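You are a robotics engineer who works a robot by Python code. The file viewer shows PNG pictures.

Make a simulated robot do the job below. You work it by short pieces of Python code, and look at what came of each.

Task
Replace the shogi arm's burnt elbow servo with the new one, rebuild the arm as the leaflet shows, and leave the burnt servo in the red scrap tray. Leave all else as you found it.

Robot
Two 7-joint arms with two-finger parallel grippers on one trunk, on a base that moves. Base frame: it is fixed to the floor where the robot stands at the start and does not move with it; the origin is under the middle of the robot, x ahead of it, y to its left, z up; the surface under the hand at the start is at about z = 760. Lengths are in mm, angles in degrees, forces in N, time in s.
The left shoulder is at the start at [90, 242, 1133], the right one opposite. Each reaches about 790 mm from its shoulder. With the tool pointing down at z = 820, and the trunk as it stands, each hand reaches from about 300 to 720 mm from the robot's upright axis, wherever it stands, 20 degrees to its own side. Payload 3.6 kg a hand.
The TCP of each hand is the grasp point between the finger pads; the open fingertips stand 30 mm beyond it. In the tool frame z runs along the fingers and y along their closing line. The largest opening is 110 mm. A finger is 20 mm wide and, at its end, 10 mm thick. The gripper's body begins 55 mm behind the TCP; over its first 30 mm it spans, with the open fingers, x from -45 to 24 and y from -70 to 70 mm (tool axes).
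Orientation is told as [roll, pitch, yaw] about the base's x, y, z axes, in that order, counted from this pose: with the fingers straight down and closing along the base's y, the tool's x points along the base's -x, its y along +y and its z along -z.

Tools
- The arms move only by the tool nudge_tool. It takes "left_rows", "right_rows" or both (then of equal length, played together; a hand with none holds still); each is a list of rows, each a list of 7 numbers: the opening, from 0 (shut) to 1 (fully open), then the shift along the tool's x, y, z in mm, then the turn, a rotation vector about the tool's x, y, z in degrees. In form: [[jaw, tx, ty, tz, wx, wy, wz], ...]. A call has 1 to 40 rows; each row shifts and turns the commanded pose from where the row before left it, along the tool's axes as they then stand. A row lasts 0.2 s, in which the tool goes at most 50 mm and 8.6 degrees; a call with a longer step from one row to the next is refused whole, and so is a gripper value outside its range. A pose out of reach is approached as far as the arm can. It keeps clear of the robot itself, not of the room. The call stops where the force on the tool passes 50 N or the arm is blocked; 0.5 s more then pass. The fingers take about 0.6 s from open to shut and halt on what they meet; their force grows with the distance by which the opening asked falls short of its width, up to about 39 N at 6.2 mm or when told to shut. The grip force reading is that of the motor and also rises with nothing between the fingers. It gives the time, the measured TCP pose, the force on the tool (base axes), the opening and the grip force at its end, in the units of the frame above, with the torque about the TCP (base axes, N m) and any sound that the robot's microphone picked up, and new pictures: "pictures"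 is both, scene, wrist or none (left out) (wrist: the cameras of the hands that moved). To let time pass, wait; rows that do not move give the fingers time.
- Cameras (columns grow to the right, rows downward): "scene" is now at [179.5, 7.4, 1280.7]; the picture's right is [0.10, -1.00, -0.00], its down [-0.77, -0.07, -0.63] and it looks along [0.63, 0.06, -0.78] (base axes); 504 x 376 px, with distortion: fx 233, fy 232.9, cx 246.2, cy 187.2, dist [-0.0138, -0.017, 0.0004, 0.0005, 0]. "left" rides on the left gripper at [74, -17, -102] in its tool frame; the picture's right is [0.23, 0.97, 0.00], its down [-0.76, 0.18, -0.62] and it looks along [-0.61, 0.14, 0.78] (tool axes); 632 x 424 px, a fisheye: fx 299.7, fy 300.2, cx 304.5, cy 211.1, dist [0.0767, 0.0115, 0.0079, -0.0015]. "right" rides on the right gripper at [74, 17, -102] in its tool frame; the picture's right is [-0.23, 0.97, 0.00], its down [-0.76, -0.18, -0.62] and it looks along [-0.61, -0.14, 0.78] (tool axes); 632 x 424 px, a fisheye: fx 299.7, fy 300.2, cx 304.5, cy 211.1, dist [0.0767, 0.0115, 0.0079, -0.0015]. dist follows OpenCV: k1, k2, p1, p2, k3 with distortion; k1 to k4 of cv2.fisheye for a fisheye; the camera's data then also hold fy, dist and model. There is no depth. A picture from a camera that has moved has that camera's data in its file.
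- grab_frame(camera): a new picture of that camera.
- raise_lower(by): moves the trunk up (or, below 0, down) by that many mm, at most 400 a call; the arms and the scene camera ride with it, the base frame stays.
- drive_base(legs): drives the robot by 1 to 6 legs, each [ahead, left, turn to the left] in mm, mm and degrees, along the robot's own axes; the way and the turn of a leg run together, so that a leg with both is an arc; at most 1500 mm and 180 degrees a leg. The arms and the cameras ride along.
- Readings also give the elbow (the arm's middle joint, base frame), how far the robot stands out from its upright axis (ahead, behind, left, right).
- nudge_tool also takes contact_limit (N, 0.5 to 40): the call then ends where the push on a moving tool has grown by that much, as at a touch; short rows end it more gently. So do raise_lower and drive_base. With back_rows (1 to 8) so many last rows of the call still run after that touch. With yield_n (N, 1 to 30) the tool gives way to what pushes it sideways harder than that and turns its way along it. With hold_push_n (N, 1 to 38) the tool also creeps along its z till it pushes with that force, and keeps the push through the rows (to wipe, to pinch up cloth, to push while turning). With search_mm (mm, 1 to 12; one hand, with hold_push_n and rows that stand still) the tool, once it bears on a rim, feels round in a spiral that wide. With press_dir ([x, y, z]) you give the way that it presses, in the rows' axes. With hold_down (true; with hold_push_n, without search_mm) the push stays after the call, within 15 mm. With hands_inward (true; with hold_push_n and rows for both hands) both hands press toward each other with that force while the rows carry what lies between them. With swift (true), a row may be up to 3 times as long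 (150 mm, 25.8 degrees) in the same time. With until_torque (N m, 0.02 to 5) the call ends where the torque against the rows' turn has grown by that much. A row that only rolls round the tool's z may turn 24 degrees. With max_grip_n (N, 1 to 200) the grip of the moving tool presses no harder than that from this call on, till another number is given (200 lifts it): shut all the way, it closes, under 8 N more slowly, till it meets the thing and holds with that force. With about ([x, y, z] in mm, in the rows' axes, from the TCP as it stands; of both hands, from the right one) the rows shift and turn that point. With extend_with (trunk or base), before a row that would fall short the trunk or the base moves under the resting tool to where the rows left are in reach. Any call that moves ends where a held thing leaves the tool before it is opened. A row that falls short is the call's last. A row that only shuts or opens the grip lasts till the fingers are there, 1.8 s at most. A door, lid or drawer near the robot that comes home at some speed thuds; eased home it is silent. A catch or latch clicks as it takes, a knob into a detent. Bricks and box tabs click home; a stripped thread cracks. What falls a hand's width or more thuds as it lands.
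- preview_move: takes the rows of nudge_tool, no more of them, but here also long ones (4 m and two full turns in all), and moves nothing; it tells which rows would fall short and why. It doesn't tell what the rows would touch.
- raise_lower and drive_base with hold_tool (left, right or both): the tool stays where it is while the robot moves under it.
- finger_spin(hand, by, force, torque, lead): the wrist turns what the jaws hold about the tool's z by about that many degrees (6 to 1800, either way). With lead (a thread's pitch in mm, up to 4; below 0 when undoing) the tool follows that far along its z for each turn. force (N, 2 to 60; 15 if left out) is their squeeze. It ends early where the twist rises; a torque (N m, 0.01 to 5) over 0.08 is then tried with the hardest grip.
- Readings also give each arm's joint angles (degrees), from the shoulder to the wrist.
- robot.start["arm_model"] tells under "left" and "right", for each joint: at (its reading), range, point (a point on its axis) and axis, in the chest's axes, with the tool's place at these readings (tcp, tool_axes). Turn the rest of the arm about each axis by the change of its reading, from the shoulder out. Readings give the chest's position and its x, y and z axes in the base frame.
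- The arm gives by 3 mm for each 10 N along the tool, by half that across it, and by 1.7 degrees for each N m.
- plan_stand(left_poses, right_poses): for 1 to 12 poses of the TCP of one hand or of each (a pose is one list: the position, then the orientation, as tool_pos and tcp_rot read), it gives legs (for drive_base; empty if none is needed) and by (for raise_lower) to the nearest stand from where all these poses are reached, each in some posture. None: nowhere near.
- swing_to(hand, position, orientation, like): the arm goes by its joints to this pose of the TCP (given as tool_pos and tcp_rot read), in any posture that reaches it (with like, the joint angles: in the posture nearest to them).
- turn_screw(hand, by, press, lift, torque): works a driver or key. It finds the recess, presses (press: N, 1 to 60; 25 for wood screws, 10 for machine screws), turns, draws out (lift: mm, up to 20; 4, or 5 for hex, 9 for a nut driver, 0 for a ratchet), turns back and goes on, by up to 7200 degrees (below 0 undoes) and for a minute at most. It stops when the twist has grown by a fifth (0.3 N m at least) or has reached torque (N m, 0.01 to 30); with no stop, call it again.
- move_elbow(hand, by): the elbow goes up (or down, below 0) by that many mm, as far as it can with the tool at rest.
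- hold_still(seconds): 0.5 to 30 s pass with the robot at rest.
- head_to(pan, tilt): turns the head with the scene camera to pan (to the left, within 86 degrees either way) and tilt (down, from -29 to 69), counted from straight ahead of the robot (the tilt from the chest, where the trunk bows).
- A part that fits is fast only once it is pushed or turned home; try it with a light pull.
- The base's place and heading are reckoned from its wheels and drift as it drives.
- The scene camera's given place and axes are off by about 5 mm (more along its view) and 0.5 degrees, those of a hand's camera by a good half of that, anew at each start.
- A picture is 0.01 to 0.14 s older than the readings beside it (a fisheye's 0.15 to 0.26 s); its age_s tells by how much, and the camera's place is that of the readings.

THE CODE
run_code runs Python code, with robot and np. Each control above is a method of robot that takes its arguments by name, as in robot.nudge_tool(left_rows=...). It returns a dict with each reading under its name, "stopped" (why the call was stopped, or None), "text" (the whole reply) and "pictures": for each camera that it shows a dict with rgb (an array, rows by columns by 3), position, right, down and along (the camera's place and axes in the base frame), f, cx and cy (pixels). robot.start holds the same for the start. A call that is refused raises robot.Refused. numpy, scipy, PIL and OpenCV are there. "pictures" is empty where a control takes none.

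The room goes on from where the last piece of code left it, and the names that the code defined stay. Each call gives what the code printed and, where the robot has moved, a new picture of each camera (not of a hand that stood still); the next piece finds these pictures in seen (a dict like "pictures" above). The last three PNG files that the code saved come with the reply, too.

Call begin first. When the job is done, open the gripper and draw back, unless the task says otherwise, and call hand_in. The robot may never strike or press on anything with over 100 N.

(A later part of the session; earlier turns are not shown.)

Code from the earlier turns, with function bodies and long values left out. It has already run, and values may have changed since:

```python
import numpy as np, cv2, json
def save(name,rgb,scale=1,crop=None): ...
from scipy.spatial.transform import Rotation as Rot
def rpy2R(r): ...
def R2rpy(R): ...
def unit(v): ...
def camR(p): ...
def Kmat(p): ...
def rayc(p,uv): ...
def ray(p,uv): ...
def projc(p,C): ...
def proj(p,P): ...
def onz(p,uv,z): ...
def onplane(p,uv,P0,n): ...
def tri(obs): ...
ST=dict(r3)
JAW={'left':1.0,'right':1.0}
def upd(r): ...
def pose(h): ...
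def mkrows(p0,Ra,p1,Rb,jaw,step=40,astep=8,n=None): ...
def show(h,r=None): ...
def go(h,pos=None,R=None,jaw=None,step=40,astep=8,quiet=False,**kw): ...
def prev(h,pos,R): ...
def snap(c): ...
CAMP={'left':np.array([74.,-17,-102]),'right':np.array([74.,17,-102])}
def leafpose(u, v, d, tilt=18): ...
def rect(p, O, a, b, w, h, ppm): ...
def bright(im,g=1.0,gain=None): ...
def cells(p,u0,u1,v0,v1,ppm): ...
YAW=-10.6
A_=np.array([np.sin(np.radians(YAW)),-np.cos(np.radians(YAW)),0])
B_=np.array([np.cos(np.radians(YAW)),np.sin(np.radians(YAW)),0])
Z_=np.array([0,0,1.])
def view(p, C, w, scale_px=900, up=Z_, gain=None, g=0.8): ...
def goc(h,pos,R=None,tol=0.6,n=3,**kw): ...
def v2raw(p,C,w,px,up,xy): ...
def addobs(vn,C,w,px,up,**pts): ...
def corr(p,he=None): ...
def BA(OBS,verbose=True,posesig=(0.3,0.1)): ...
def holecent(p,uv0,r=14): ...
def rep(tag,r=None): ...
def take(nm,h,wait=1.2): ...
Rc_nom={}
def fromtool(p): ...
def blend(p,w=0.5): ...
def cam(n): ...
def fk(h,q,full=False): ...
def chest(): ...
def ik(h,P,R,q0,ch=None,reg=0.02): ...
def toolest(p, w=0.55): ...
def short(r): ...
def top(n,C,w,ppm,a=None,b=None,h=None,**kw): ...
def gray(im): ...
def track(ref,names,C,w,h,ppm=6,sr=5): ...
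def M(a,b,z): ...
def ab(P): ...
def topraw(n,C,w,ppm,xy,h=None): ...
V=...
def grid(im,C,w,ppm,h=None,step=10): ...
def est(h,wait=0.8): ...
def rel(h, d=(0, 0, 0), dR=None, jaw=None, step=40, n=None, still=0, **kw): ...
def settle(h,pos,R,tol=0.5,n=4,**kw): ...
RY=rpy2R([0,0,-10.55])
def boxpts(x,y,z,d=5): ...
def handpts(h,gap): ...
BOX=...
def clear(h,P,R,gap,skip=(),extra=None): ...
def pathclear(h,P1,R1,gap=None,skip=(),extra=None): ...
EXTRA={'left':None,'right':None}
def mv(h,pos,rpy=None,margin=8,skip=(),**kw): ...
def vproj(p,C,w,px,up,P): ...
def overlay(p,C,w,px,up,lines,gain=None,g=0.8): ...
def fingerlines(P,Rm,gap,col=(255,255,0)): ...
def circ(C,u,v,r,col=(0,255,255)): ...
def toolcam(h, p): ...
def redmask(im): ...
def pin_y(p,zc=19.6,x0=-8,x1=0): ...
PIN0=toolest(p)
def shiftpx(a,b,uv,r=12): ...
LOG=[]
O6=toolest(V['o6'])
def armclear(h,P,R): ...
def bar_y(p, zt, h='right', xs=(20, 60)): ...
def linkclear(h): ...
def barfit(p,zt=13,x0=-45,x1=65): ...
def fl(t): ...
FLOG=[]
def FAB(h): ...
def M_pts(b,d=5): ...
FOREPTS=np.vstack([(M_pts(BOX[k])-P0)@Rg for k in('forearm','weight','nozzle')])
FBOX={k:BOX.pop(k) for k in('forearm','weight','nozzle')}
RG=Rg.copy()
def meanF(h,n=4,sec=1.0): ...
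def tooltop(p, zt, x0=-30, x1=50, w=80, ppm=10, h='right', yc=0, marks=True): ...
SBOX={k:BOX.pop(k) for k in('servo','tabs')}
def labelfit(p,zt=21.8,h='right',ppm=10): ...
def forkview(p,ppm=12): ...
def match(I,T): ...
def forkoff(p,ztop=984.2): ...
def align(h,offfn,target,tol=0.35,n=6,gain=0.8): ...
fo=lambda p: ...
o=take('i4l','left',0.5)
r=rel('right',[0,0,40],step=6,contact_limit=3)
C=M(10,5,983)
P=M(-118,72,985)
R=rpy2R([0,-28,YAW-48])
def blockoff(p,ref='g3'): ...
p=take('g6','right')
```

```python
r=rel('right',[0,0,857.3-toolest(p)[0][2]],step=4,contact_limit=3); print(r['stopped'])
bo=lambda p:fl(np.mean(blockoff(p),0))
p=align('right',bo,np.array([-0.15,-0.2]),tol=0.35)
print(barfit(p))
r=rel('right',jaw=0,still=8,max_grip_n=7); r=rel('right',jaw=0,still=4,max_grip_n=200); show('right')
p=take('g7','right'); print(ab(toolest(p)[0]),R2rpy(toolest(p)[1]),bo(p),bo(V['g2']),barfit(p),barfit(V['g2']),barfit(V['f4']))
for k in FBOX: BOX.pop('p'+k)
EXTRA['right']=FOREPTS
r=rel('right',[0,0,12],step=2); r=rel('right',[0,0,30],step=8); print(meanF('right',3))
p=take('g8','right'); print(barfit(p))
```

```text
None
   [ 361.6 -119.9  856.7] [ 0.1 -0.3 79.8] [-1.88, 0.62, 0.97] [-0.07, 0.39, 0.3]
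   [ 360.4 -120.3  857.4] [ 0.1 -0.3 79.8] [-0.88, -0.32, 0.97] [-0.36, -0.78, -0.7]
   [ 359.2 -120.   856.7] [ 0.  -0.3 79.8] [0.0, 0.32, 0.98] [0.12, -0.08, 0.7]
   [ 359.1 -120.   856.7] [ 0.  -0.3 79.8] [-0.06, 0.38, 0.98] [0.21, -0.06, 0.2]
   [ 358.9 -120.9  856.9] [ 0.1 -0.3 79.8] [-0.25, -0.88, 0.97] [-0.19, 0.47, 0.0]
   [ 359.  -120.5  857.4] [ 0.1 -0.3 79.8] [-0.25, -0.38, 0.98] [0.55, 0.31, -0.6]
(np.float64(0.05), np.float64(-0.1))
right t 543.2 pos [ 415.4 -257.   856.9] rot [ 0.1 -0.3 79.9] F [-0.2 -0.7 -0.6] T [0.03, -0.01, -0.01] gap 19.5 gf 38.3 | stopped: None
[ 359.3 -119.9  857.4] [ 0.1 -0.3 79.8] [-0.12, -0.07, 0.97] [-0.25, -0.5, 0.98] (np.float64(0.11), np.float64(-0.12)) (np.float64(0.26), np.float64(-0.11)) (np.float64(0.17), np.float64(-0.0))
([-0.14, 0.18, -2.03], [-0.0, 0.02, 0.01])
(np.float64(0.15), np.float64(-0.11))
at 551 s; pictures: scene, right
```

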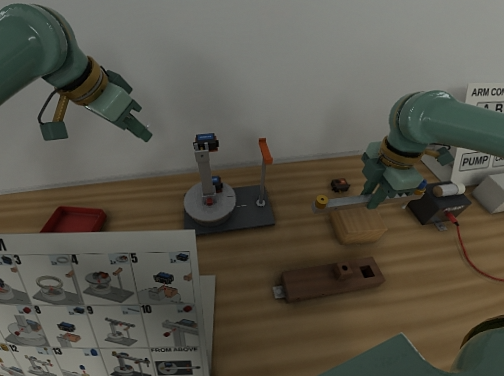

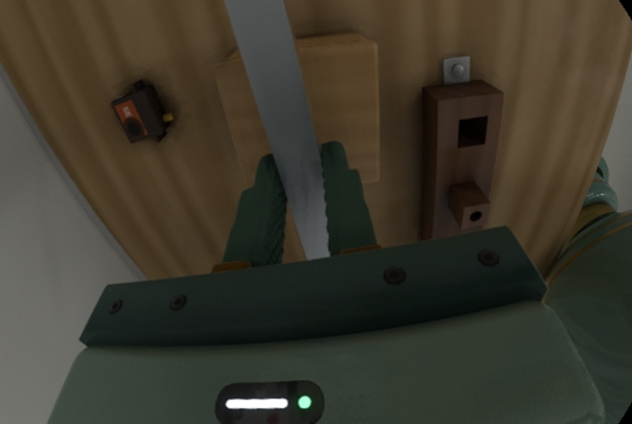

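```python
r=upd(robot.move_elbow(hand='left',by=50)); print(linkclear('left'),r['stopped'])
for P,o in ((M(-118,72,985),[0,-28,YAW-48]),(M(-115,68,990),[0,-18,YAW-48]),(M(-110,55,995),[0,-22,YAW-58]),(M(-110,55,1010),[0,-25,YAW-58])):
    R=rpy2R(o); C=P+R@CAMP['left']
    q=dict(V['w8']); q['position']=C; Rn=R@Rc_nom['left']; q['right'],q['down'],q['along']=Rn.T
    print(pathclear('left',P,R,extra=EXTRA['left']),armclear('left',P,R),ab(C),proj(q,[M(-11,-15,984),M(-42,-15,1005)]).tolist())
```

```text
(69, [410.1, 488.0, 1169.7], [108.9, 22.8, -87.3, 82.1, 118.5, -84.8, 29.1]) None
[(25.2, 'wall'), (77.2, 'tabs'), (79.5, 'cradle')] {'leaflet': 26, 'model': 134, 'q': [101.0, 14.0, -84.0, 60.0, 116.0, -80.0, 9.0], 'err': np.float64(0.0)} [-190.8  -16.4 1040.3] [[44.435961739652214, 170.76812757692318], [34.30496058968072, 194.01576012974144]]
[(21.2, 'wall'), (77.1, 'tabs'), (79.2, 'cradle')] {'leaflet': 41, 'model': 130, 'q': [105.0, 7.0, -87.0, 50.0, 122.0, -92.0, 12.0], 'err': np.float64(0.0)} [-179.3  -12.8 1064.1] [[53.69972360481319, 171.3751813068041], [45.78425674534515, 182.23270446627797]]
[(32.7, 'wall'), (73.7, 'cradle'), (74.5, 'tabs')] {'leaflet': 36, 'model': 138, 'q': [103.0, 11.0, -84.0, 57.0, 123.0, -91.0, 3.0], 'err': np.float64(0.0)} [-191.6  -16.  1061.9] [[104.4763277828514, 191.71271516063234], [98.79599285929982, 205.21974412930132]]
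[(34.6, 'wall'), (74.2, 'cradle'), (75.3, 'tabs')] {'leaflet': 39, 'model': 151, 'q': [103.0, 13.0, -82.0, 59.0, 123.0, -89.0, 3.0], 'err': np.float64(0.0)} [-194.4  -17.8 1071.2] [[114.93843785480735, 166.81336798537106], [111.1706654659921, 177.51198878839716]]
at 553 s; pictures: scene
```

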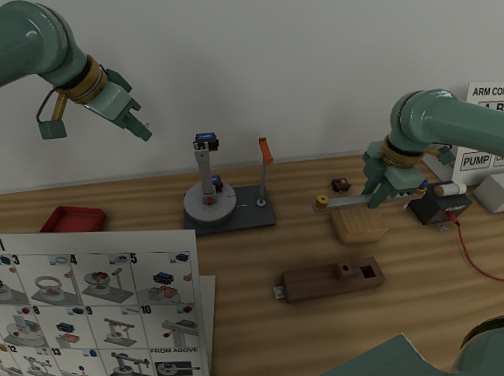

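```python
R=rpy2R([0,-27,YAW-60]); P=M(-185,-12.5,1058)-R@CAMP['left']; print(ab(P),armclear('left',P,R))
P0,Ra=pose('left')
for a in (0.5,1.0):
    mv('left',P0+(P-P0)*a,Ra@Rot.from_rotvec(a*Rot.from_matrix(Ra.T@R).as_rotvec()).as_matrix(),margin=20,step=20); lc=linkclear('left'); print(lc)
    if lc[0]<35: upd(robot.move_elbow(hand='left',by=30)); print(linkclear('left'))
take('w9','left'); print(ab(cam('w9')['position']))
mv('right',M(360,-120,1068),RG,step=20)
mv('right',M(85.6,-12.5,1068),RG,step=20)
mv('right',M(85.6,-12.5,1026),RG,step=8,margin=2)
p=take('j1','right'); o=take('j1l','left'); print(ab(toolest(p)[0]),R2rpy(toolest(p)[1]))
save('a.png',np.hstack([view(cam(n),M(0,-12.5,985),80,750,Z_) for n in('w9','j1l')]))
```

```text
[ -96.3   58.3 1000.7] {'leaflet': 30, 'model': 137, 'q': [102.0, 12.0, -81.0, 58.0, 122.0, -87.0, -0.0], 'err': np.float64(0.0)}
(47, [419.2, 461.2, 1151.2], [104.7, 17.7, -84.2, 71.3, 119.6, -85.1, 14.9])
(31, [428.4, 428.5, 1133.8], [101.8, 12.0, -81.0, 58.7, 122.0, -87.2, 0.6])
(58, [423.4, 426.0, 1165.7], [108.2, 12.0, -94.7, 58.0, 131.4, -78.6, -4.7])
[-182.5  -10.5 1060.1]
Traceback (most recent call last):
  File "code64", line 9, in <module>
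    mv('right',M(85.6,-12.5,1068),RG,step=20)
    ~~^^^^^^^^^^^^^^^^^^^^^^^^^^^^^^^^^^^^^^^
  File "code29", line 41, in mv
    assert c[0][0]>=margin,('too close',c)
           ^^^^^^^^^^^^^^^
AssertionError: ('too close', [(7.8, 'other'), (46.8, 'rest'), (50.6, 'fork')])
at 559 s; pictures: scene, right, left
```

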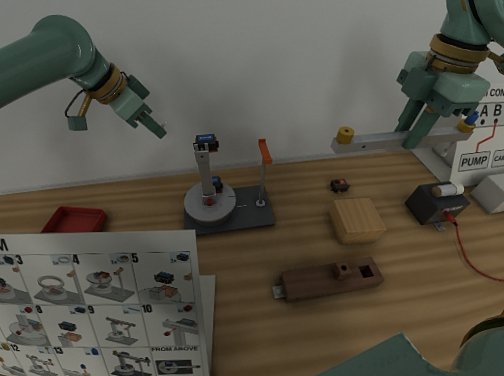

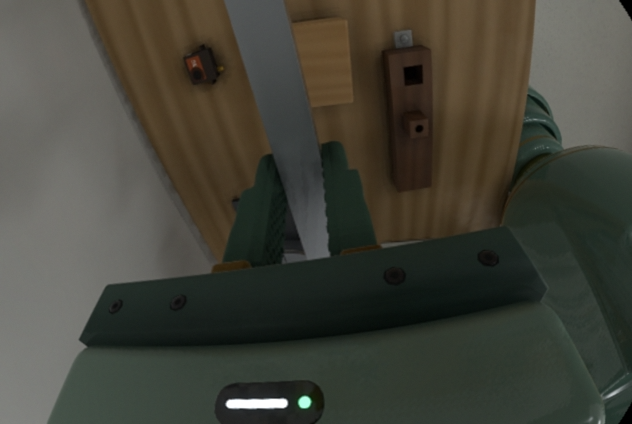

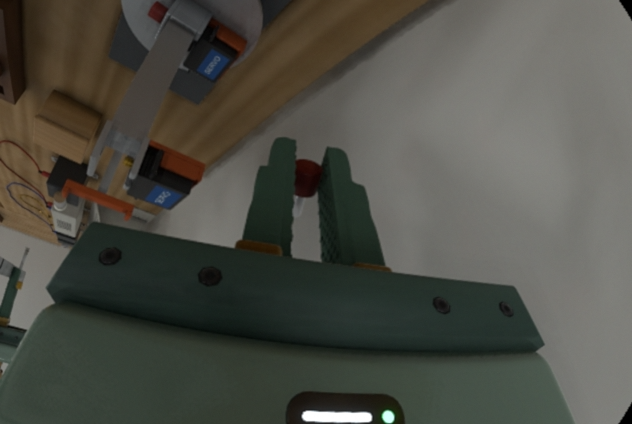

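```python
rel('left',-15*A_-2*B_,step=10); take('w9','left'); print(ab(cam('w9')['position']),linkclear('left'))
mv('right',M(125,-12.5,1068),RG,step=20,margin=15)
mv('right',M(125,-12.5,1032),RG,step=10,margin=10)
print(pathclear('right',M(85.6,-12.5,1030),RG,extra=FOREPTS))
mv('right',M(85.6,-12.5,1030),RG,step=8,margin=8)
mv('right',M(85.6,-12.5,1024),RG,step=3,margin=2)
p=take('j1','right'); o=take('j1l','left'); print(ab(toolest(p)[0]),R2rpy(toolest(p)[1]))
save('a.png',np.hstack([view(cam(n),M(0,-12.5,985),80,750,Z_) for n in('w9','j1l')]))
save('b.png',np.hstack([tooltop(x,toolest(x)[0][2]-962,x0=-90,x1=80,w=110,ppm=4.4) for x in(V['f4'],FLOG[-1][0],p)]))
```

```text
[-196.7  -13.8 1060.9] (58, [423.8, 438.7, 1166.0], [107.5, 14.1, -94.3, 59.3, 131.1, -78.8, -5.5])
[(12.6, 'fork'), (14.1, 'servo'), (18.4, 'tabs')]
[  86.9  -11.6 1022.7] [ 0.4 -0.3 79.8]
at 570 s; pictures: scene, right, left, a.png, b.png
```

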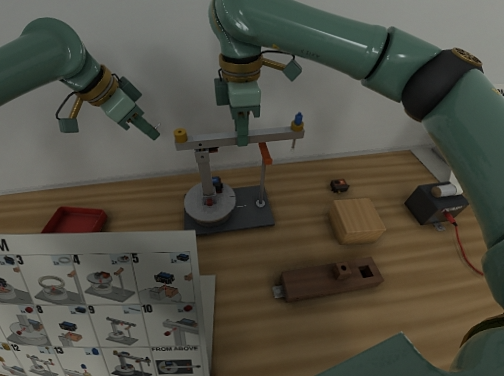

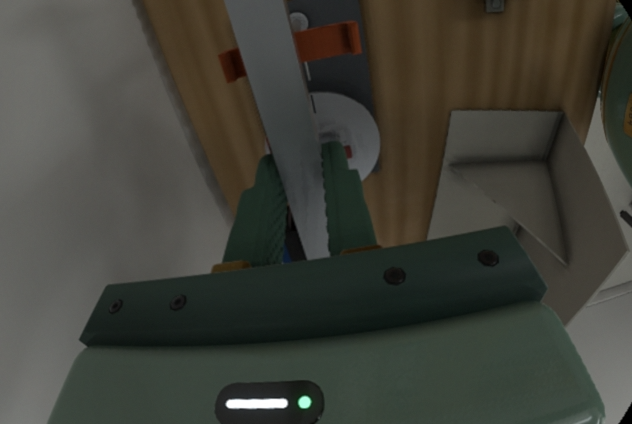

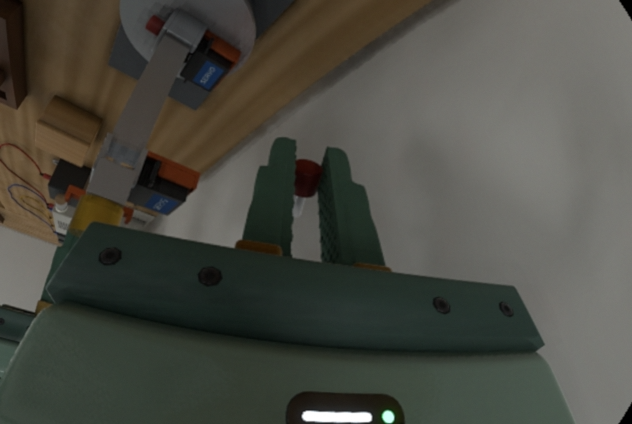

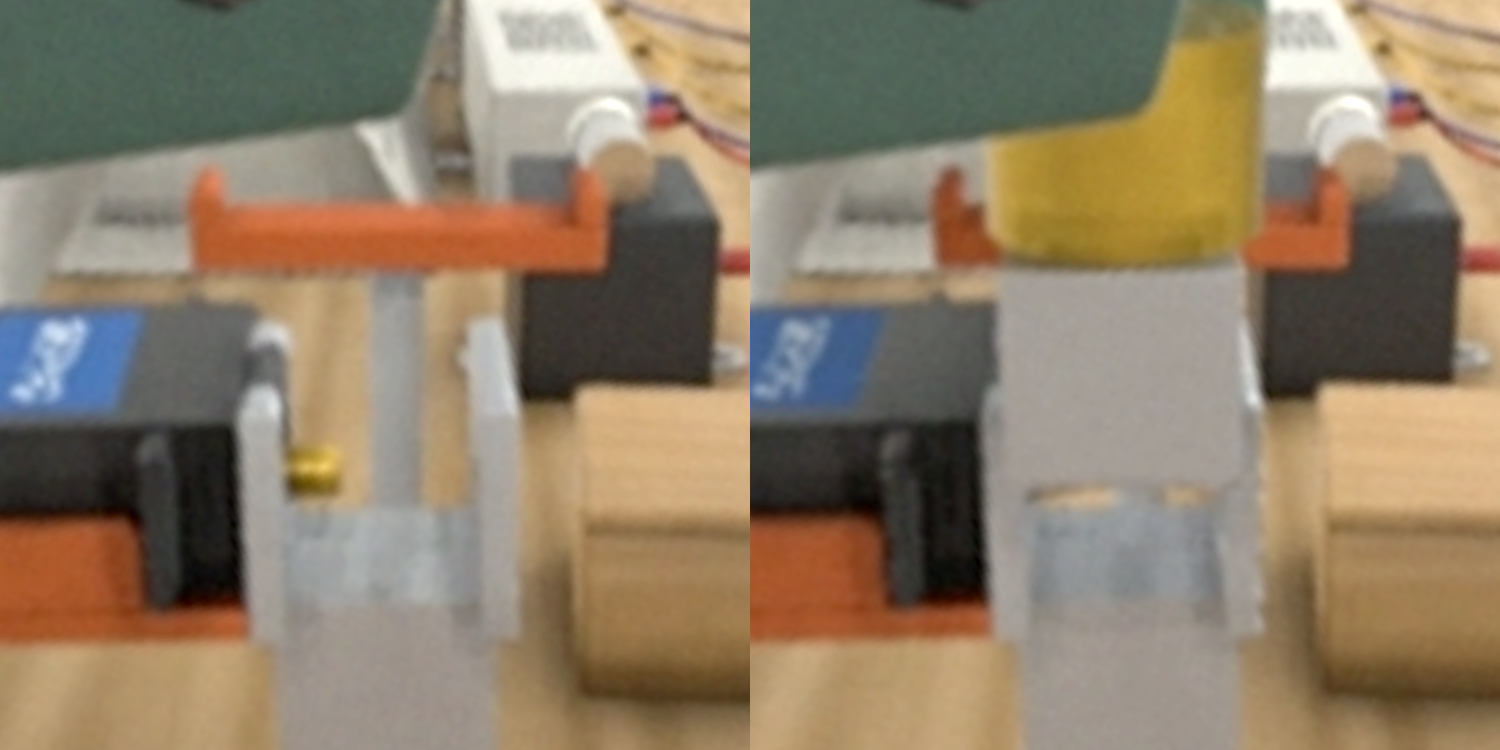

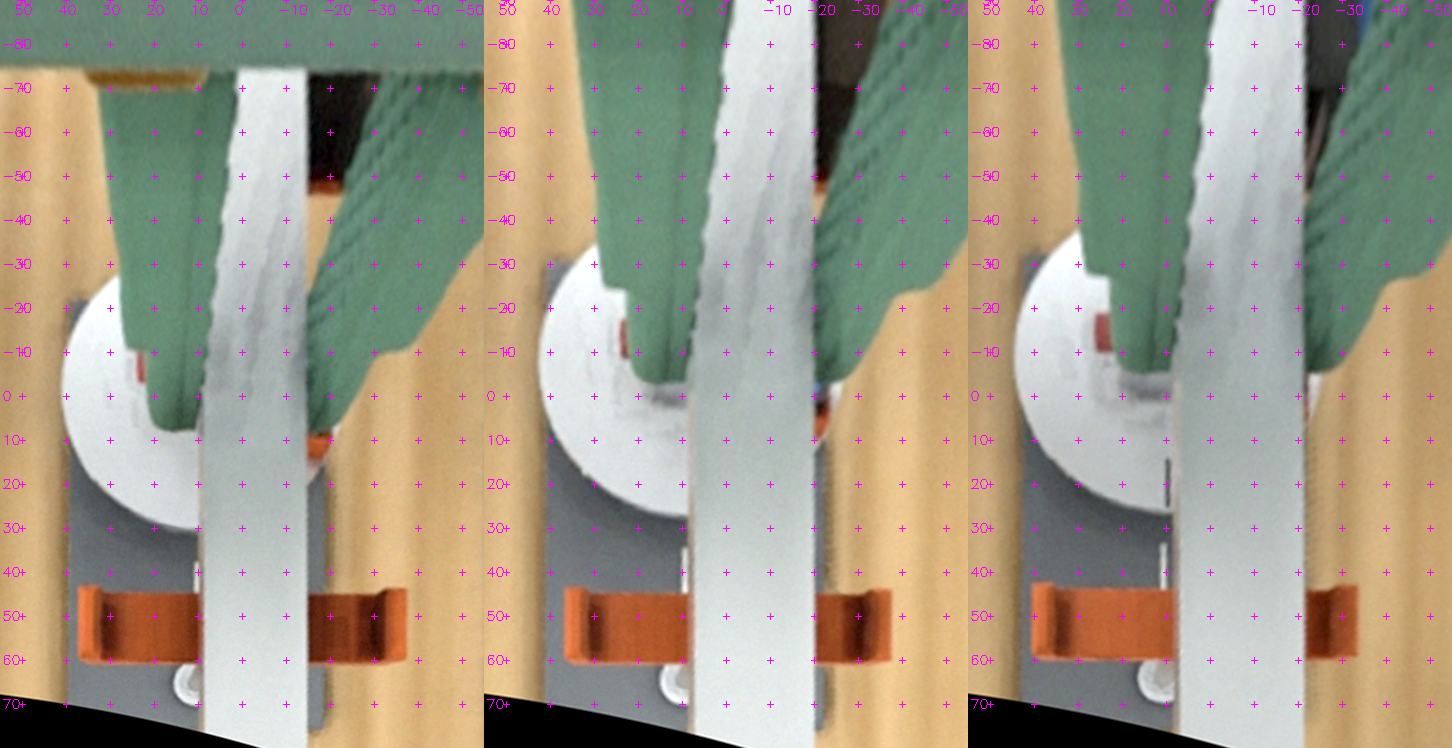

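```python
def restoff(p,ref='f4'):
    def pat(pp,mg):
        q=toolcam('right',pp); zt=toolest(pp)[0][2]-962
        return rect(q,np.array([65+mg,42+mg,zt]),np.array([0,-1.,0]),np.array([-1.,0,0]),22+2*mg,26+2*mg,10)
    x,y,c=match(pat(p,7),pat(V[ref],0)); return fl((y/10-7,-(x/10-7),c))
def endview(o,A,z0=955,z1=1015,b0=-32,b1=8,ppm=14):
    im=bright(rect(cam(o),M(A,b1,z0),-B_,Z_,b1-b0,z1-z0,ppm),1.0).copy()
    for b in range(-30,10,5):
        u=int(round((b1-b)*ppm)); cv2.putText(im,'%d'%b,(u-12,14),0,0.45,(255,0,255),1)
        for z in range(z0+5,z1,5): cv2.drawMarker(im,(u,int((z1-z)*ppm)),(255,0,255),cv2.MARKER_CROSS,5,1)
    return im
def edges(o,A,z,guess,hw=1.8):
    im=rect(cam(o),M(A,10,z[0]),-B_,Z_,45,z[1]-z[0],20).astype(float).mean(0); g_=np.linalg.norm(np.gradient(cv2.GaussianBlur(im[None],(0,0),4)[0],axis=0),axis=1); out=[]
    for b in guess:
        i0=int((10-b-hw)*20); i=i0+np.argmax(g_[i0:i0+int(2*hw*20)]); out.append(round(10-i/20,2))
    return out
print(restoff(p),[restoff(x[0]) for x in FLOG])
print('fork',edges('w9',-11,(975,982),(-23.8,-2.5)),'tail',edges(o,-42,(1002,1008),(-22.5,-2.5)))
rel('right',-0.7*B_-1.0*A_)
p=take('j2','right'); o=take('j2l','left'); print(ab(toolest(p)[0]),restoff(p),'tail',edges(o,-42,(1002,1008),(-23,-3)))
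save('a.png',np.hstack([endview('w9',-11),endview(o,-42)]))
```

```text
[-0.9, 3.4, 0.92] [[-0.1, 0.7, 0.98], [0.0, 0.5, 0.99], [0.3, 0.1, 0.98], [-0.2, 0.6, 0.98], [0.3, -0.0, 0.97], [-0.4, 0.4, 0.96], [0.1, -0.5, 0.95]]
fork [np.float64(-23.25), np.float64(-3.15)] tail [np.float64(-23.15), np.float64(-1.9)]
[  84.1  -12.7 1023.1] [0.4, 2.6, 0.91] tail [np.float64(-23.7), np.float64(-2.6)]
at 573 s; pictures: scene, a.png
```

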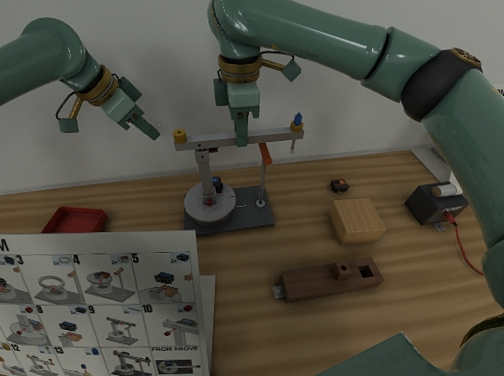

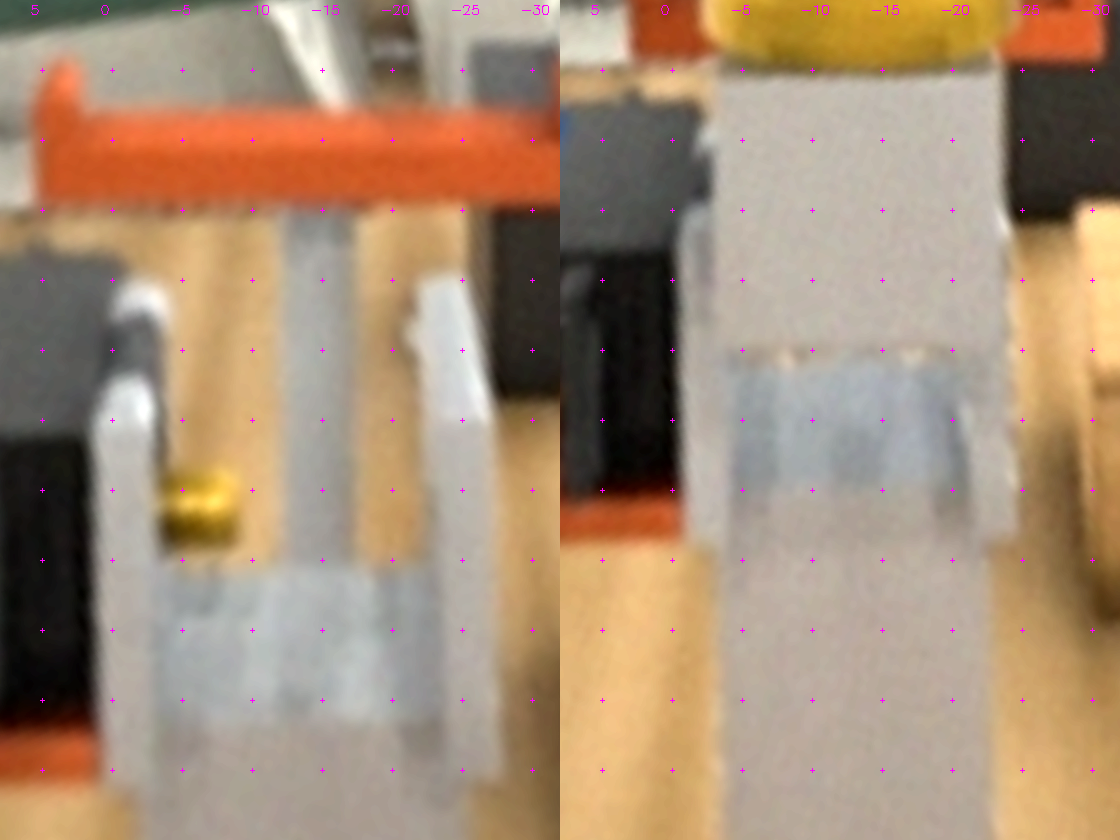

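```python
def forktail(o,p):
    z=toolest(p)[0][2]-13.4
    f=edges(o,-11,(962,970),(-27.4,1.2)); t=edges(o,-42,(z-6,z-1),(-23.5,-2.8))
    return fl(f),fl(t),round(float(np.mean(t)-np.mean(f)),2)
print('w9',edges('w9',-11,(962,970),(-27.4,1.2)),edges('w9',-11,(976,982),(-27.4,1.2)))
print(forktail('j1l',V['j1']),forktail('j2l',V['j2']))
save('a.png',np.hstack([endview('w9',-11),endview('j2l',-11)]))
```

```text
w9 [np.float64(-27.65), np.float64(1.05)] [np.float64(-27.55), np.float64(1.35)]
([-26.9, 1.8], [-22.9, -1.9], 0.15) ([-27.0, 1.8], [-23.7, -2.0], -0.25)
at 573 s; pictures: a.png
```

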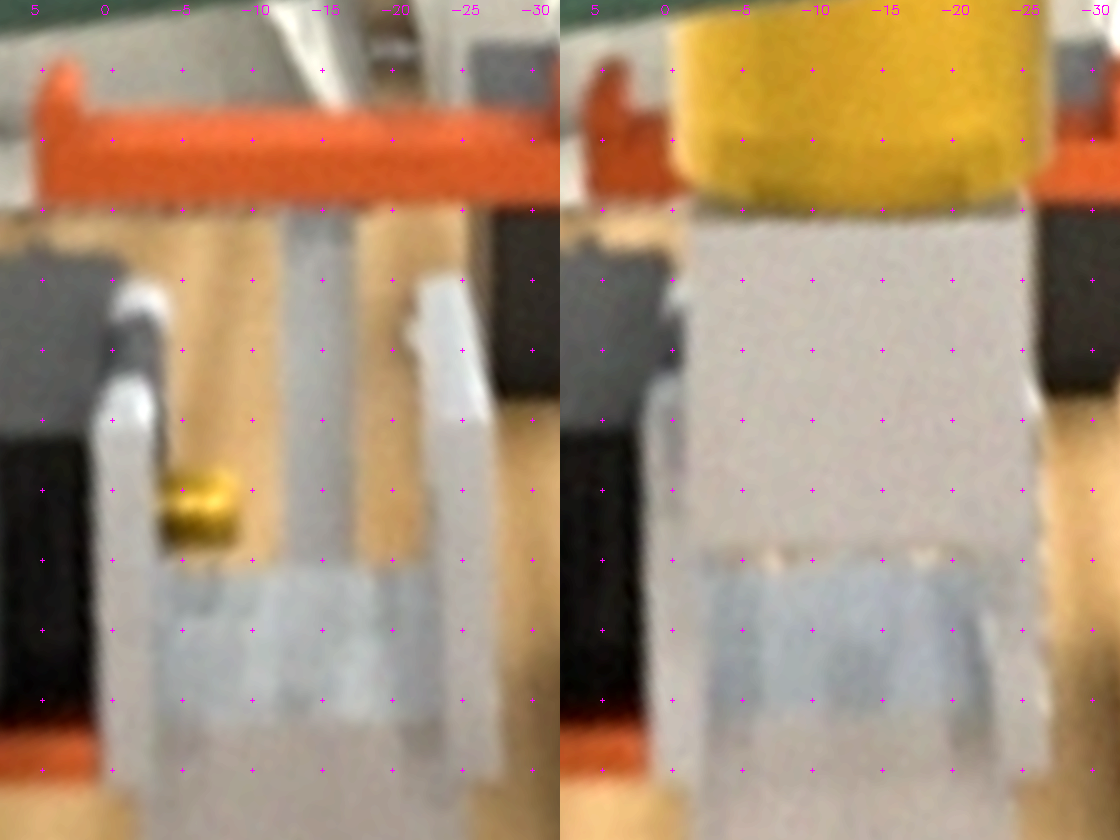

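```python
def forktail(o,p):
    z=toolest(p)[0][2]-13.4
    f=edges(o,-11,(962,970),(-27.2,1.4)); t=edges(o,-42,(z-5,z-1),(-23.4,-2.6),1.5)
    return fl(f),fl(t),round(float(np.mean(t)-np.mean(f)-0.2),2)
r=rel('right',[0,0,-3],step=1,contact_limit=2); print(r['stopped'])
p=align('right',restoff,np.array([0.0,3.2]),tol=0.3)
o=take('j3l','left',0.5); print(forktail(o,p))
JL=[]
for d in (3,3,3):
    r=rel('right',[0,0,-d],step=0.6,contact_limit=2)
    p=take('j4','right'); o=take('j4l','left',0.5); print(r['stopped'],ab(toolest(p)[0]),restoff(p),FAB('right'),forktail(o,p)); JL.append(o)
    if r['stopped']: break
save('a.png',np.hstack([endview(o,-11,ppm=12) for o in JL]))
```

```text
None
   [  85.4  -12.1 1021. ] [ 0.3 -0.3 79.8] [-0.3, 3.1, 0.93] [-0.44, 0.73, -1.8]
   [  84.5  -11.6 1020.7] [ 0.4 -0.3 79.8] [0.9, 3.2, 0.93] [-0.29, -0.06, -1.6]
   [  84.9  -11.9 1020. ] [ 0.4 -0.3 79.8] [0.1, 2.9, 0.93] [0.96, -0.23, -1.4]
   [  84.6  -11.4 1020.8] [ 0.4 -0.3 79.8] [0.3, 3.7, 0.94] [-0.53, 0.1, -2.1]
   [  85.8  -11.1 1020.5] [ 0.4 -0.3 79.8] [-0.1, 3.3, 0.93] [0.55, -0.2, -1.5]
([-26.95, 1.8], [-23.25, -1.95], -0.23)
None [  86.1  -12.7 1016.6] [-0.3, 2.8, 0.95] ('F', [0.01, 0.51, -2.6], 'T', [-0.01, -0.03, 0.03]) ([-27.1, 1.8], [-23.95, -2.65], -0.85)
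None [  85.2  -12.  1014.8] [-0.3, 3.3, 0.95] ('F', [0.26, -0.87, -2.3], 'T', [0.02, 0.01, 0.0]) ([-26.95, 1.85], [-24.1, -2.05], -0.73)
None [  86.5  -11.7 1010.6] [-0.7, 3.2, 0.94] ('F', [0.27, 1.27, -2.1], 'T', [0.02, -0.04, -0.01]) ([-27.1, 1.85], [-23.95, -2.25], -0.67)
at 591 s; pictures: scene, right, a.png
```

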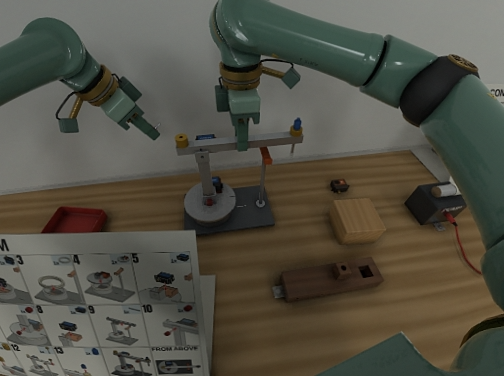

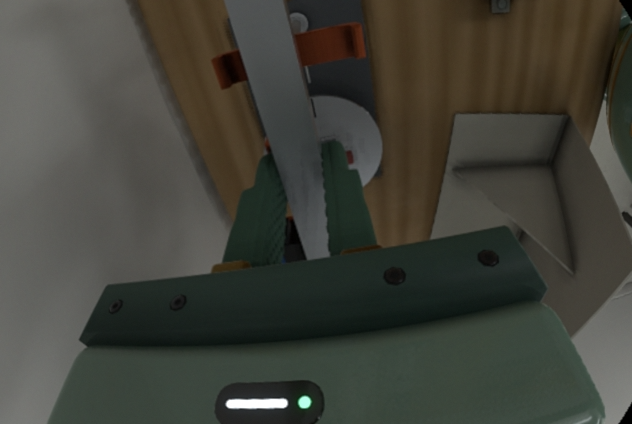

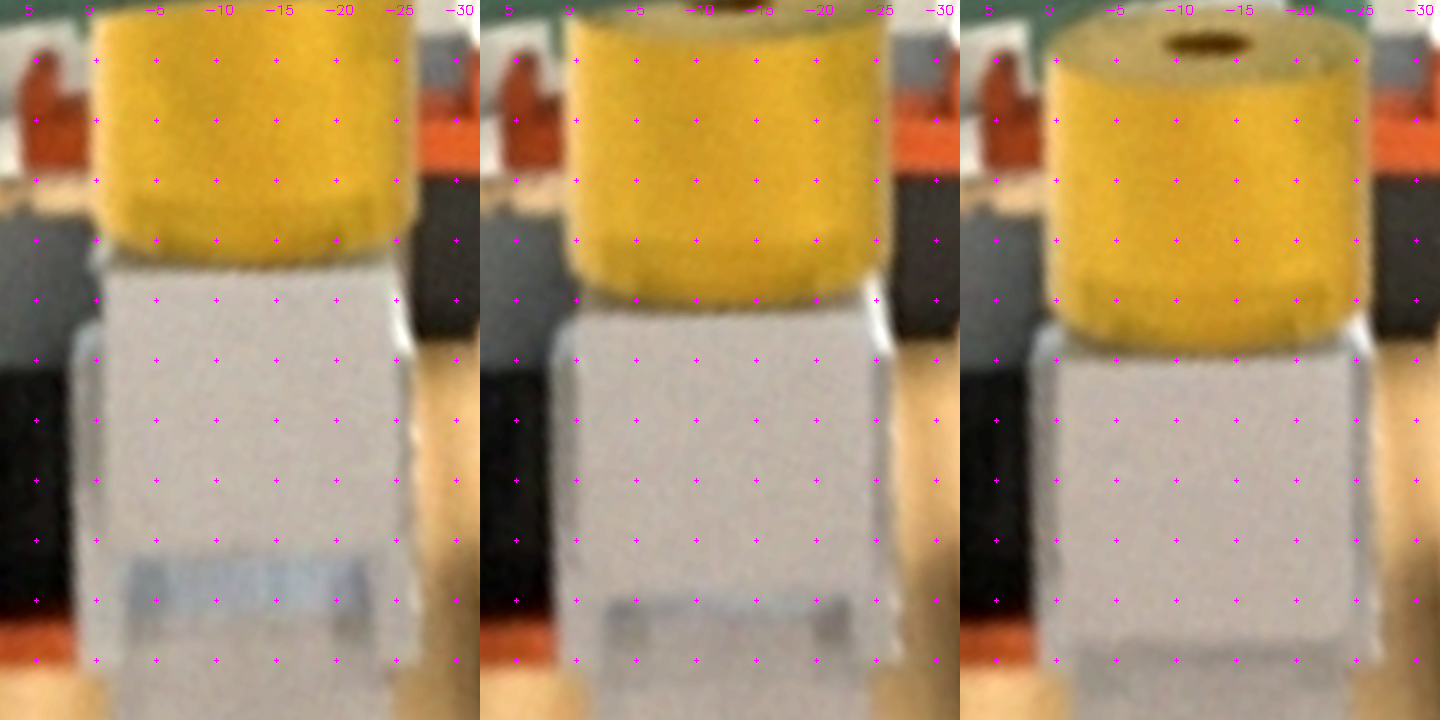

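```python
rel('right',-0.7*A_); p=take('j4','right'); print(restoff(p))
JL=[]
for d in (3,3,3,3,6):
    r=rel('right',[0,0,-d],step=0.6,contact_limit=2.5)
    p=take('j5','right'); o=take('j5l','left',0.5); print(r['stopped'],ab(toolest(p)[0]),R2rpy(toolest(p)[1]),restoff(p),FAB('right')); JL.append(o)
    if r['stopped']: break
print(meanF('right',3))
save('a.png',np.hstack([endview(o,-11,z0=940,z1=1010,ppm=12) for o in JL[-3:]]))
```

```text
[-0.6, 3.2, 0.95]
None [  84.7  -12.3 1008.8] [ 0.4 -0.3 79.8] [0.2, 2.7, 0.95] ('F', [0.42, 0.49, -2.7], 'T', [-0.02, -0.02, 0.0])
None [  86.   -13.3 1005.8] [ 0.3 -0.3 79.8] [-0.1, 2.2, 0.95] ('F', [0.1, 0.02, -2.2], 'T', [-0.01, 0.02, 0.06])
None [  85.4  -11.1 1004.1] [ 0.3 -0.3 79.8] [0.2, 3.0, 0.94] ('F', [0.17, 0.74, -2.0], 'T', [0.02, -0.01, 0.04])
None [ 84.1 -11.1 998.7] [ 0.5 -0.3 79.9] [0.7, 3.6, 0.9] ('F', [0.94, -0.13, -2.5], 'T', [0.03, -0.03, 0.06])
stopped in row 10 (right hand): the force on the tool changed by as much as was asked; the commanded pose now lies on the row's line, as far along as the tool got [ 85.2 -12.8 995.5] [ 0.4 -0.3 79.9] [-0.1, 2.1, 0.92] ('F', [0.31, -0.04, -1.7], 'T', [0.02, 0.07, 0.0])
([0.39, 0.07, -1.23], [-0.01, 0.03, 0.02])
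at 612 s; pictures: scene, right, a.png
```

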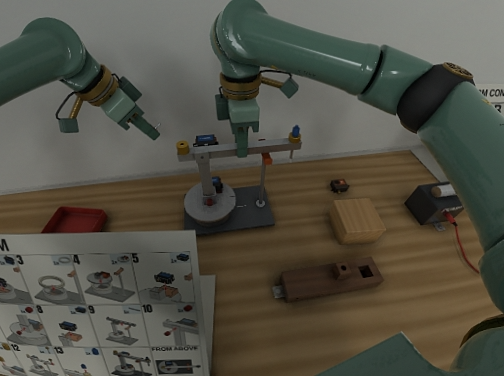

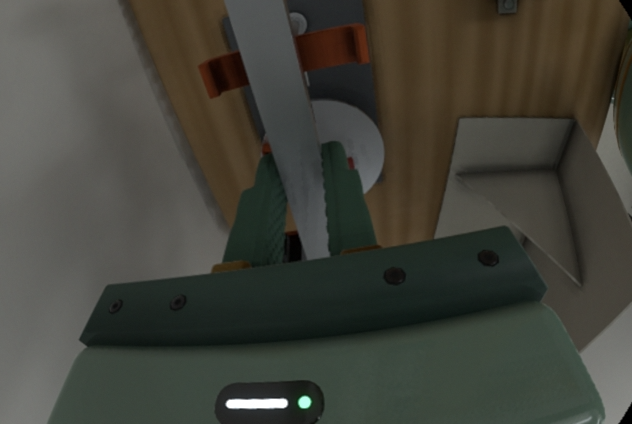

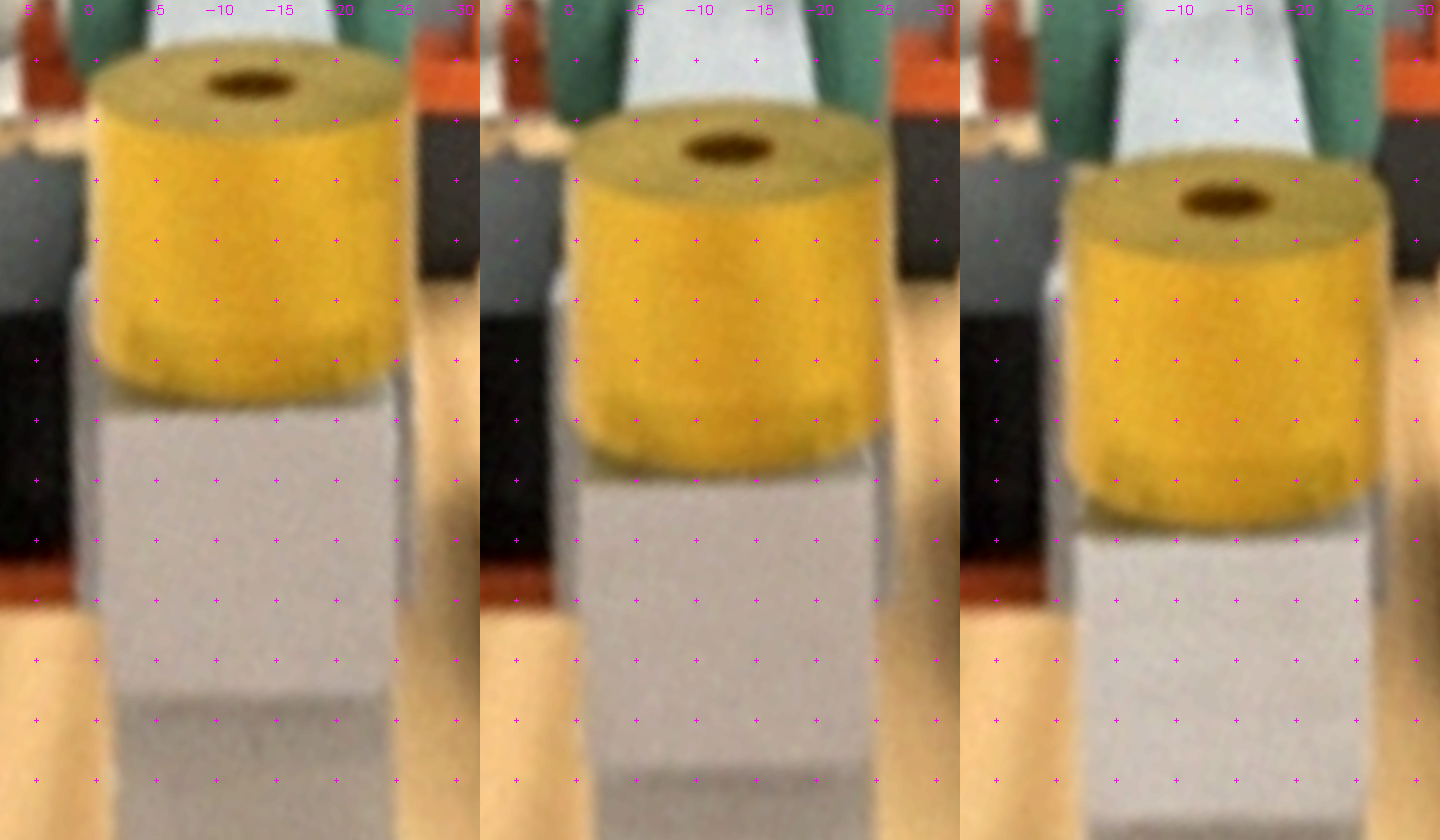

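```python
p=align('right',restoff,np.array([0.0,0.3]),tol=0.45,n=4)
r=rel('right',[0,0,-3],step=0.5,contact_limit=2.0); print(r['stopped'],meanF('right',3))
p=take('j6','right'); print(ab(toolest(p)[0]),restoff(p))
r=upd(robot.nudge_tool(right_rows=[[j/110,0,0,0,0,0,0] for j in (16,18,20,22,26,32,40,40,40)])); JAW['right']=40/110; show('right')
EXTRA['right']=None; BOX.update(FBOX); BOX.update(fork=((-11,17),(-29.5,-1.5),(950,984)),servo=((-8,33.4),(-1.5,36),(962,983)),tabs=((-15,41),(6,10),(962,982)))
p=take('j7','right'); print(restoff(p),barfit(p),restoff(V['f2']),barfit(V['f2']))
r=rel('right',[0,0,30],step=6,contact_limit=3); print(r['stopped'])
mv('right',M(85,-15,1075),RG,margin=3)
mv('left',M(-130,0,1100),[0,0,YAW-45],margin=15,step=25); print(linkclear('left'))
mv('right',M(90,-130,1075),[0,-20,YAW+45],jaw=1.0)
mv('right',O6[0],O6[1]); take('o7','right')
save('a.png',np.hstack([view(cam(n),M(3,-30,972),80,750,Z_) for n in('o6','o7')]))
```

```text
[ 85.2 -12.8 995.6] [ 0.4 -0.3 79.8] [-0.1, 2.1, 0.92] [0.39, -0.44, -0.8]
   [ 84.9 -13.1 996.3] [ 0.4 -0.3 79.8] [0.3, 1.0, 0.95] [-0.31, 0.04, -1.9]
   [ 85.6 -14.  995.2] [ 0.4 -0.2 79.8] [-0.3, 0.6, 0.96] [0.04, -0.2, -2.7]
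stopped in row 4 (right hand): the force on the tool changed by as much as was asked; the commanded pose now lies on the row's line, as far along as the tool got ([0.07, -0.53, -1.23], [0.05, 0.03, -0.01])
[ 84.8 -13.9 993.6] [0.3, 0.1, 0.96]
right t 623.4 pos [571.   -5.7 992.2] rot [ 0.3 -0.1 79.8] F [ 0.2 -0.4 -0.5] T [-0.01, -0.02, 0.02] gap 40.1 gf 0.1 | stopped: None
[0.1, 0.6, 0.96] (np.float64(0.65), np.float64(-0.11)) [-0.6, 0.3, 0.99] (np.float64(-0.32), np.float64(-0.47))
None
(144, [402.8, 390.1, 1254.2], [125.0, 5.3, -103.7, 53.2, 154.4, -117.0, 29.7])
at 633 s; pictures: scene, right, left, a.png
```

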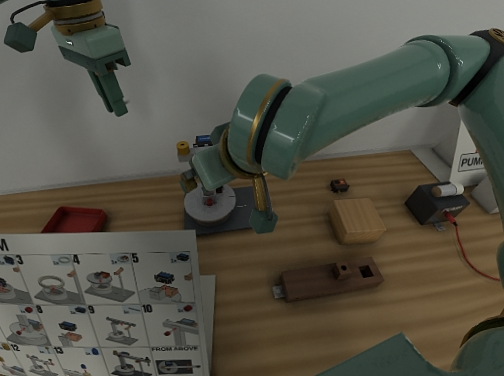

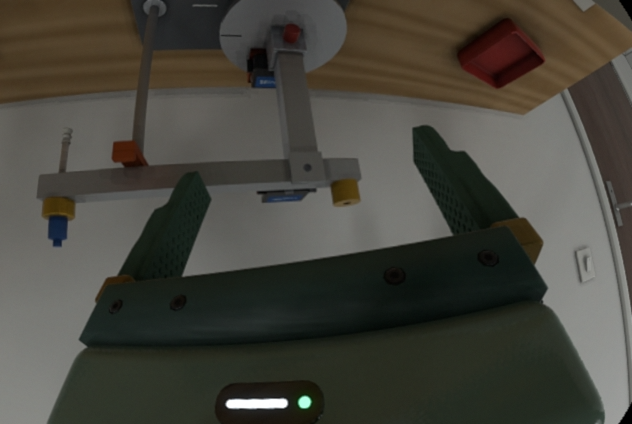

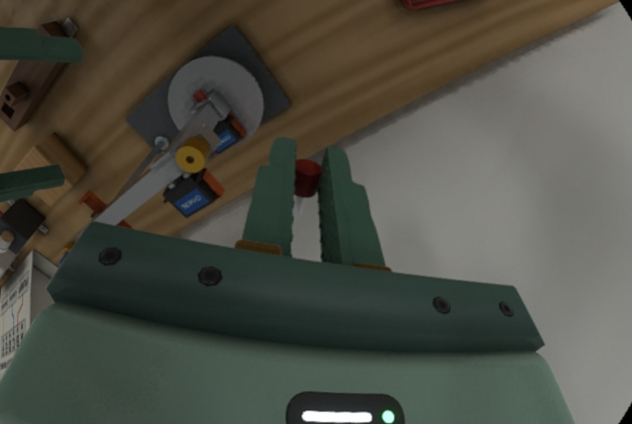

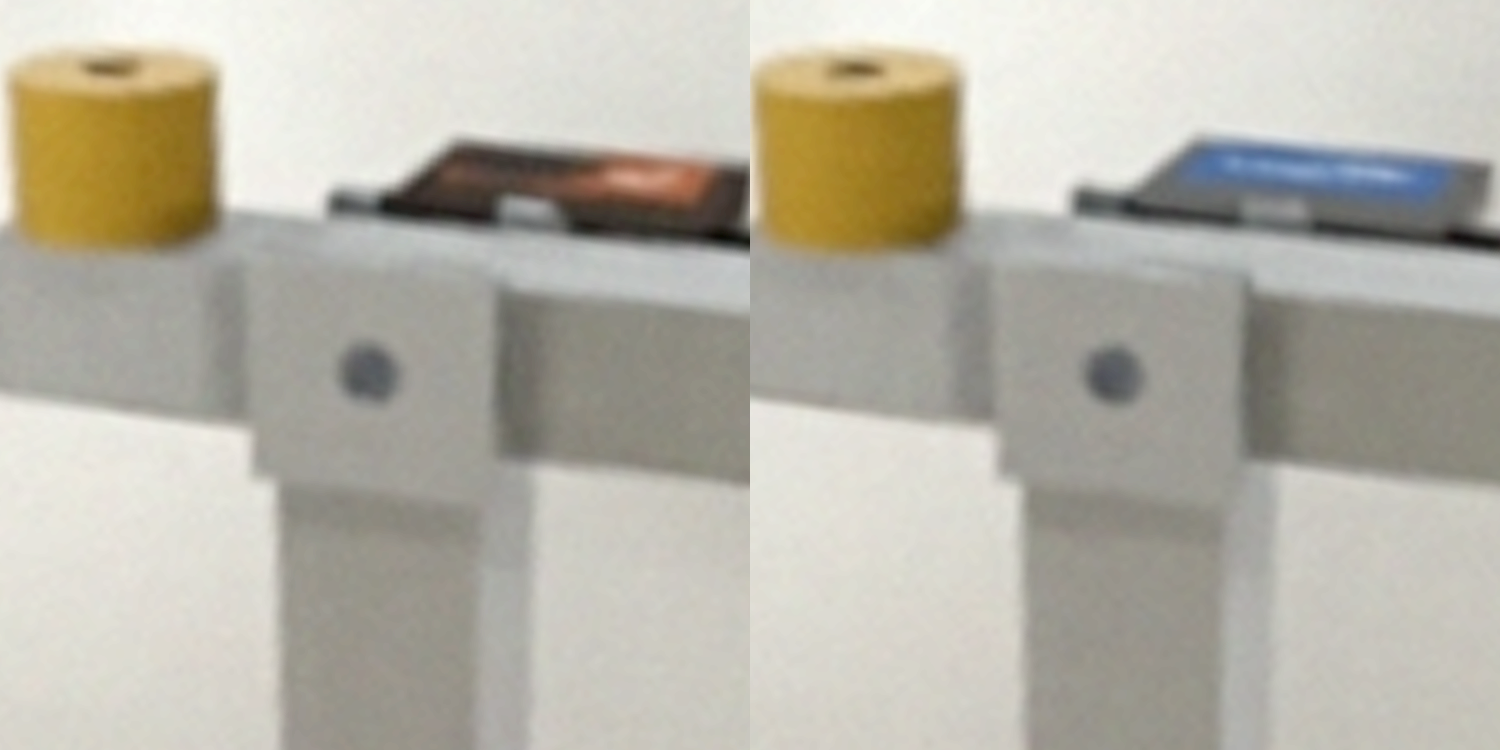

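```python
P,Rm=toolest(V['o4']); mv('right',P,Rm,step=25)
RP=PIN0[1]
mv('left',M(0,-90,1090),RP,step=30,margin=15)
mv('left',M(1.6,-90,992),RP,step=20,margin=10)
mv('left',M(1.6,-66.1,991.7),RP,step=6,margin=3)
p=take('q1','left'); o=take('q1r','right',0.5); print(ab(toolest(p)[0]),R2rpy(toolest(p)[1]),ST['left_finger_gap'],linkclear('left'))
print('pin in hand',fl(shiftpx(V['p7'],p,(307,180),10)))
def sub(m,x,y):
    if 0<x<m.shape[1]-1 and 0<y<m.shape[0]-1:
        return x+0.5*(m[y,x-1]-m[y,x+1])/(m[y,x-1]-2*m[y,x]+m[y,x+1]), y+0.5*(m[y-1,x]-m[y+1,x])/(m[y-1,x]-2*m[y,x]+m[y+1,x])
    return x,y
def vshift(ref,cur,C,w,box,px=900,mg=60):
    # shift in mm (right, up) of a patch between two pictures, both drawn with the reference's camera
    q=cam(ref); q2=dict(q); q2['rgb']=(V[cur] if isinstance(cur,str) else cur)['rgb']
    A=view(q,C,w,px,Z_,gain=1.5,g=1).astype(np.float32); Bm=view(q2,C,w,px,Z_,gain=1.5,g=1).astype(np.float32)
    x0,y0,x1,y1=box; Bm=cv2.copyMakeBorder(Bm,mg,mg,mg,mg,cv2.BORDER_REPLICATE)
    m=cv2.matchTemplate(Bm[y0:y1+2*mg,x0:x1+2*mg],A[y0:y1,x0:x1],cv2.TM_CCOEFF_NORMED); y,x=np.unravel_index(m.argmax(),m.shape); c=m.max(); x,y=sub(m,x,y)
    return np.array([(x-mg)*w/px,-(y-mg)*w/px,c])
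CV=M(3,-35,980)
def sideoff(o):
    f=vshift('o4',o,CV,90,(20,600,400,780),mg=90); h=vshift('o4',o,CV,90,(440,380,620,620)); return fl(f),fl(h),fl((f-h)[:2])
print(sideoff(o))
save('a.png',np.hstack([view(cam(n),CV,90,750,Z_) for n in('o4','q1r')]))
def plateview(p,ppm=12):
    # the fork's front face seen from the left camera, in tool axes
    q=toolcam('left',p); xt=-(-29.8-ab(toolest(p)[0])[1])
    im=bright(rect(q,np.array([xt,20,45.]),np.array([0,-1.,0]),np.array([0,0,-1.]),40,50,ppm),0.8).copy()
    for y in range(-15,20,5):
        for z in range(0,45,5): cv2.drawMarker(im,(int((20-y)*ppm),int((z+5)*ppm)),(255,0,255),cv2.MARKER_CROSS,5,1)
    return im
save('b.png',np.hstack([plateview(x) for x in(LOG[-3],LOG[-1],p)]))
```

```text
[  1.7 -64.5 992.2] [ 0.  -0.3 -9.8] 13.5 (109, [409.9, 340.9, 1226.2], [119.7, -3.6, -107.6, 71.3, 142.0, -94.6, 88.5])
pin in hand [0.0, -0.25, 0.95]
([0.32, 0.83, 1.0], [0.59, 0.07, 0.98], [-0.27, 0.77])
at 640 s; pictures: scene, right, left, a.png, b.png
```

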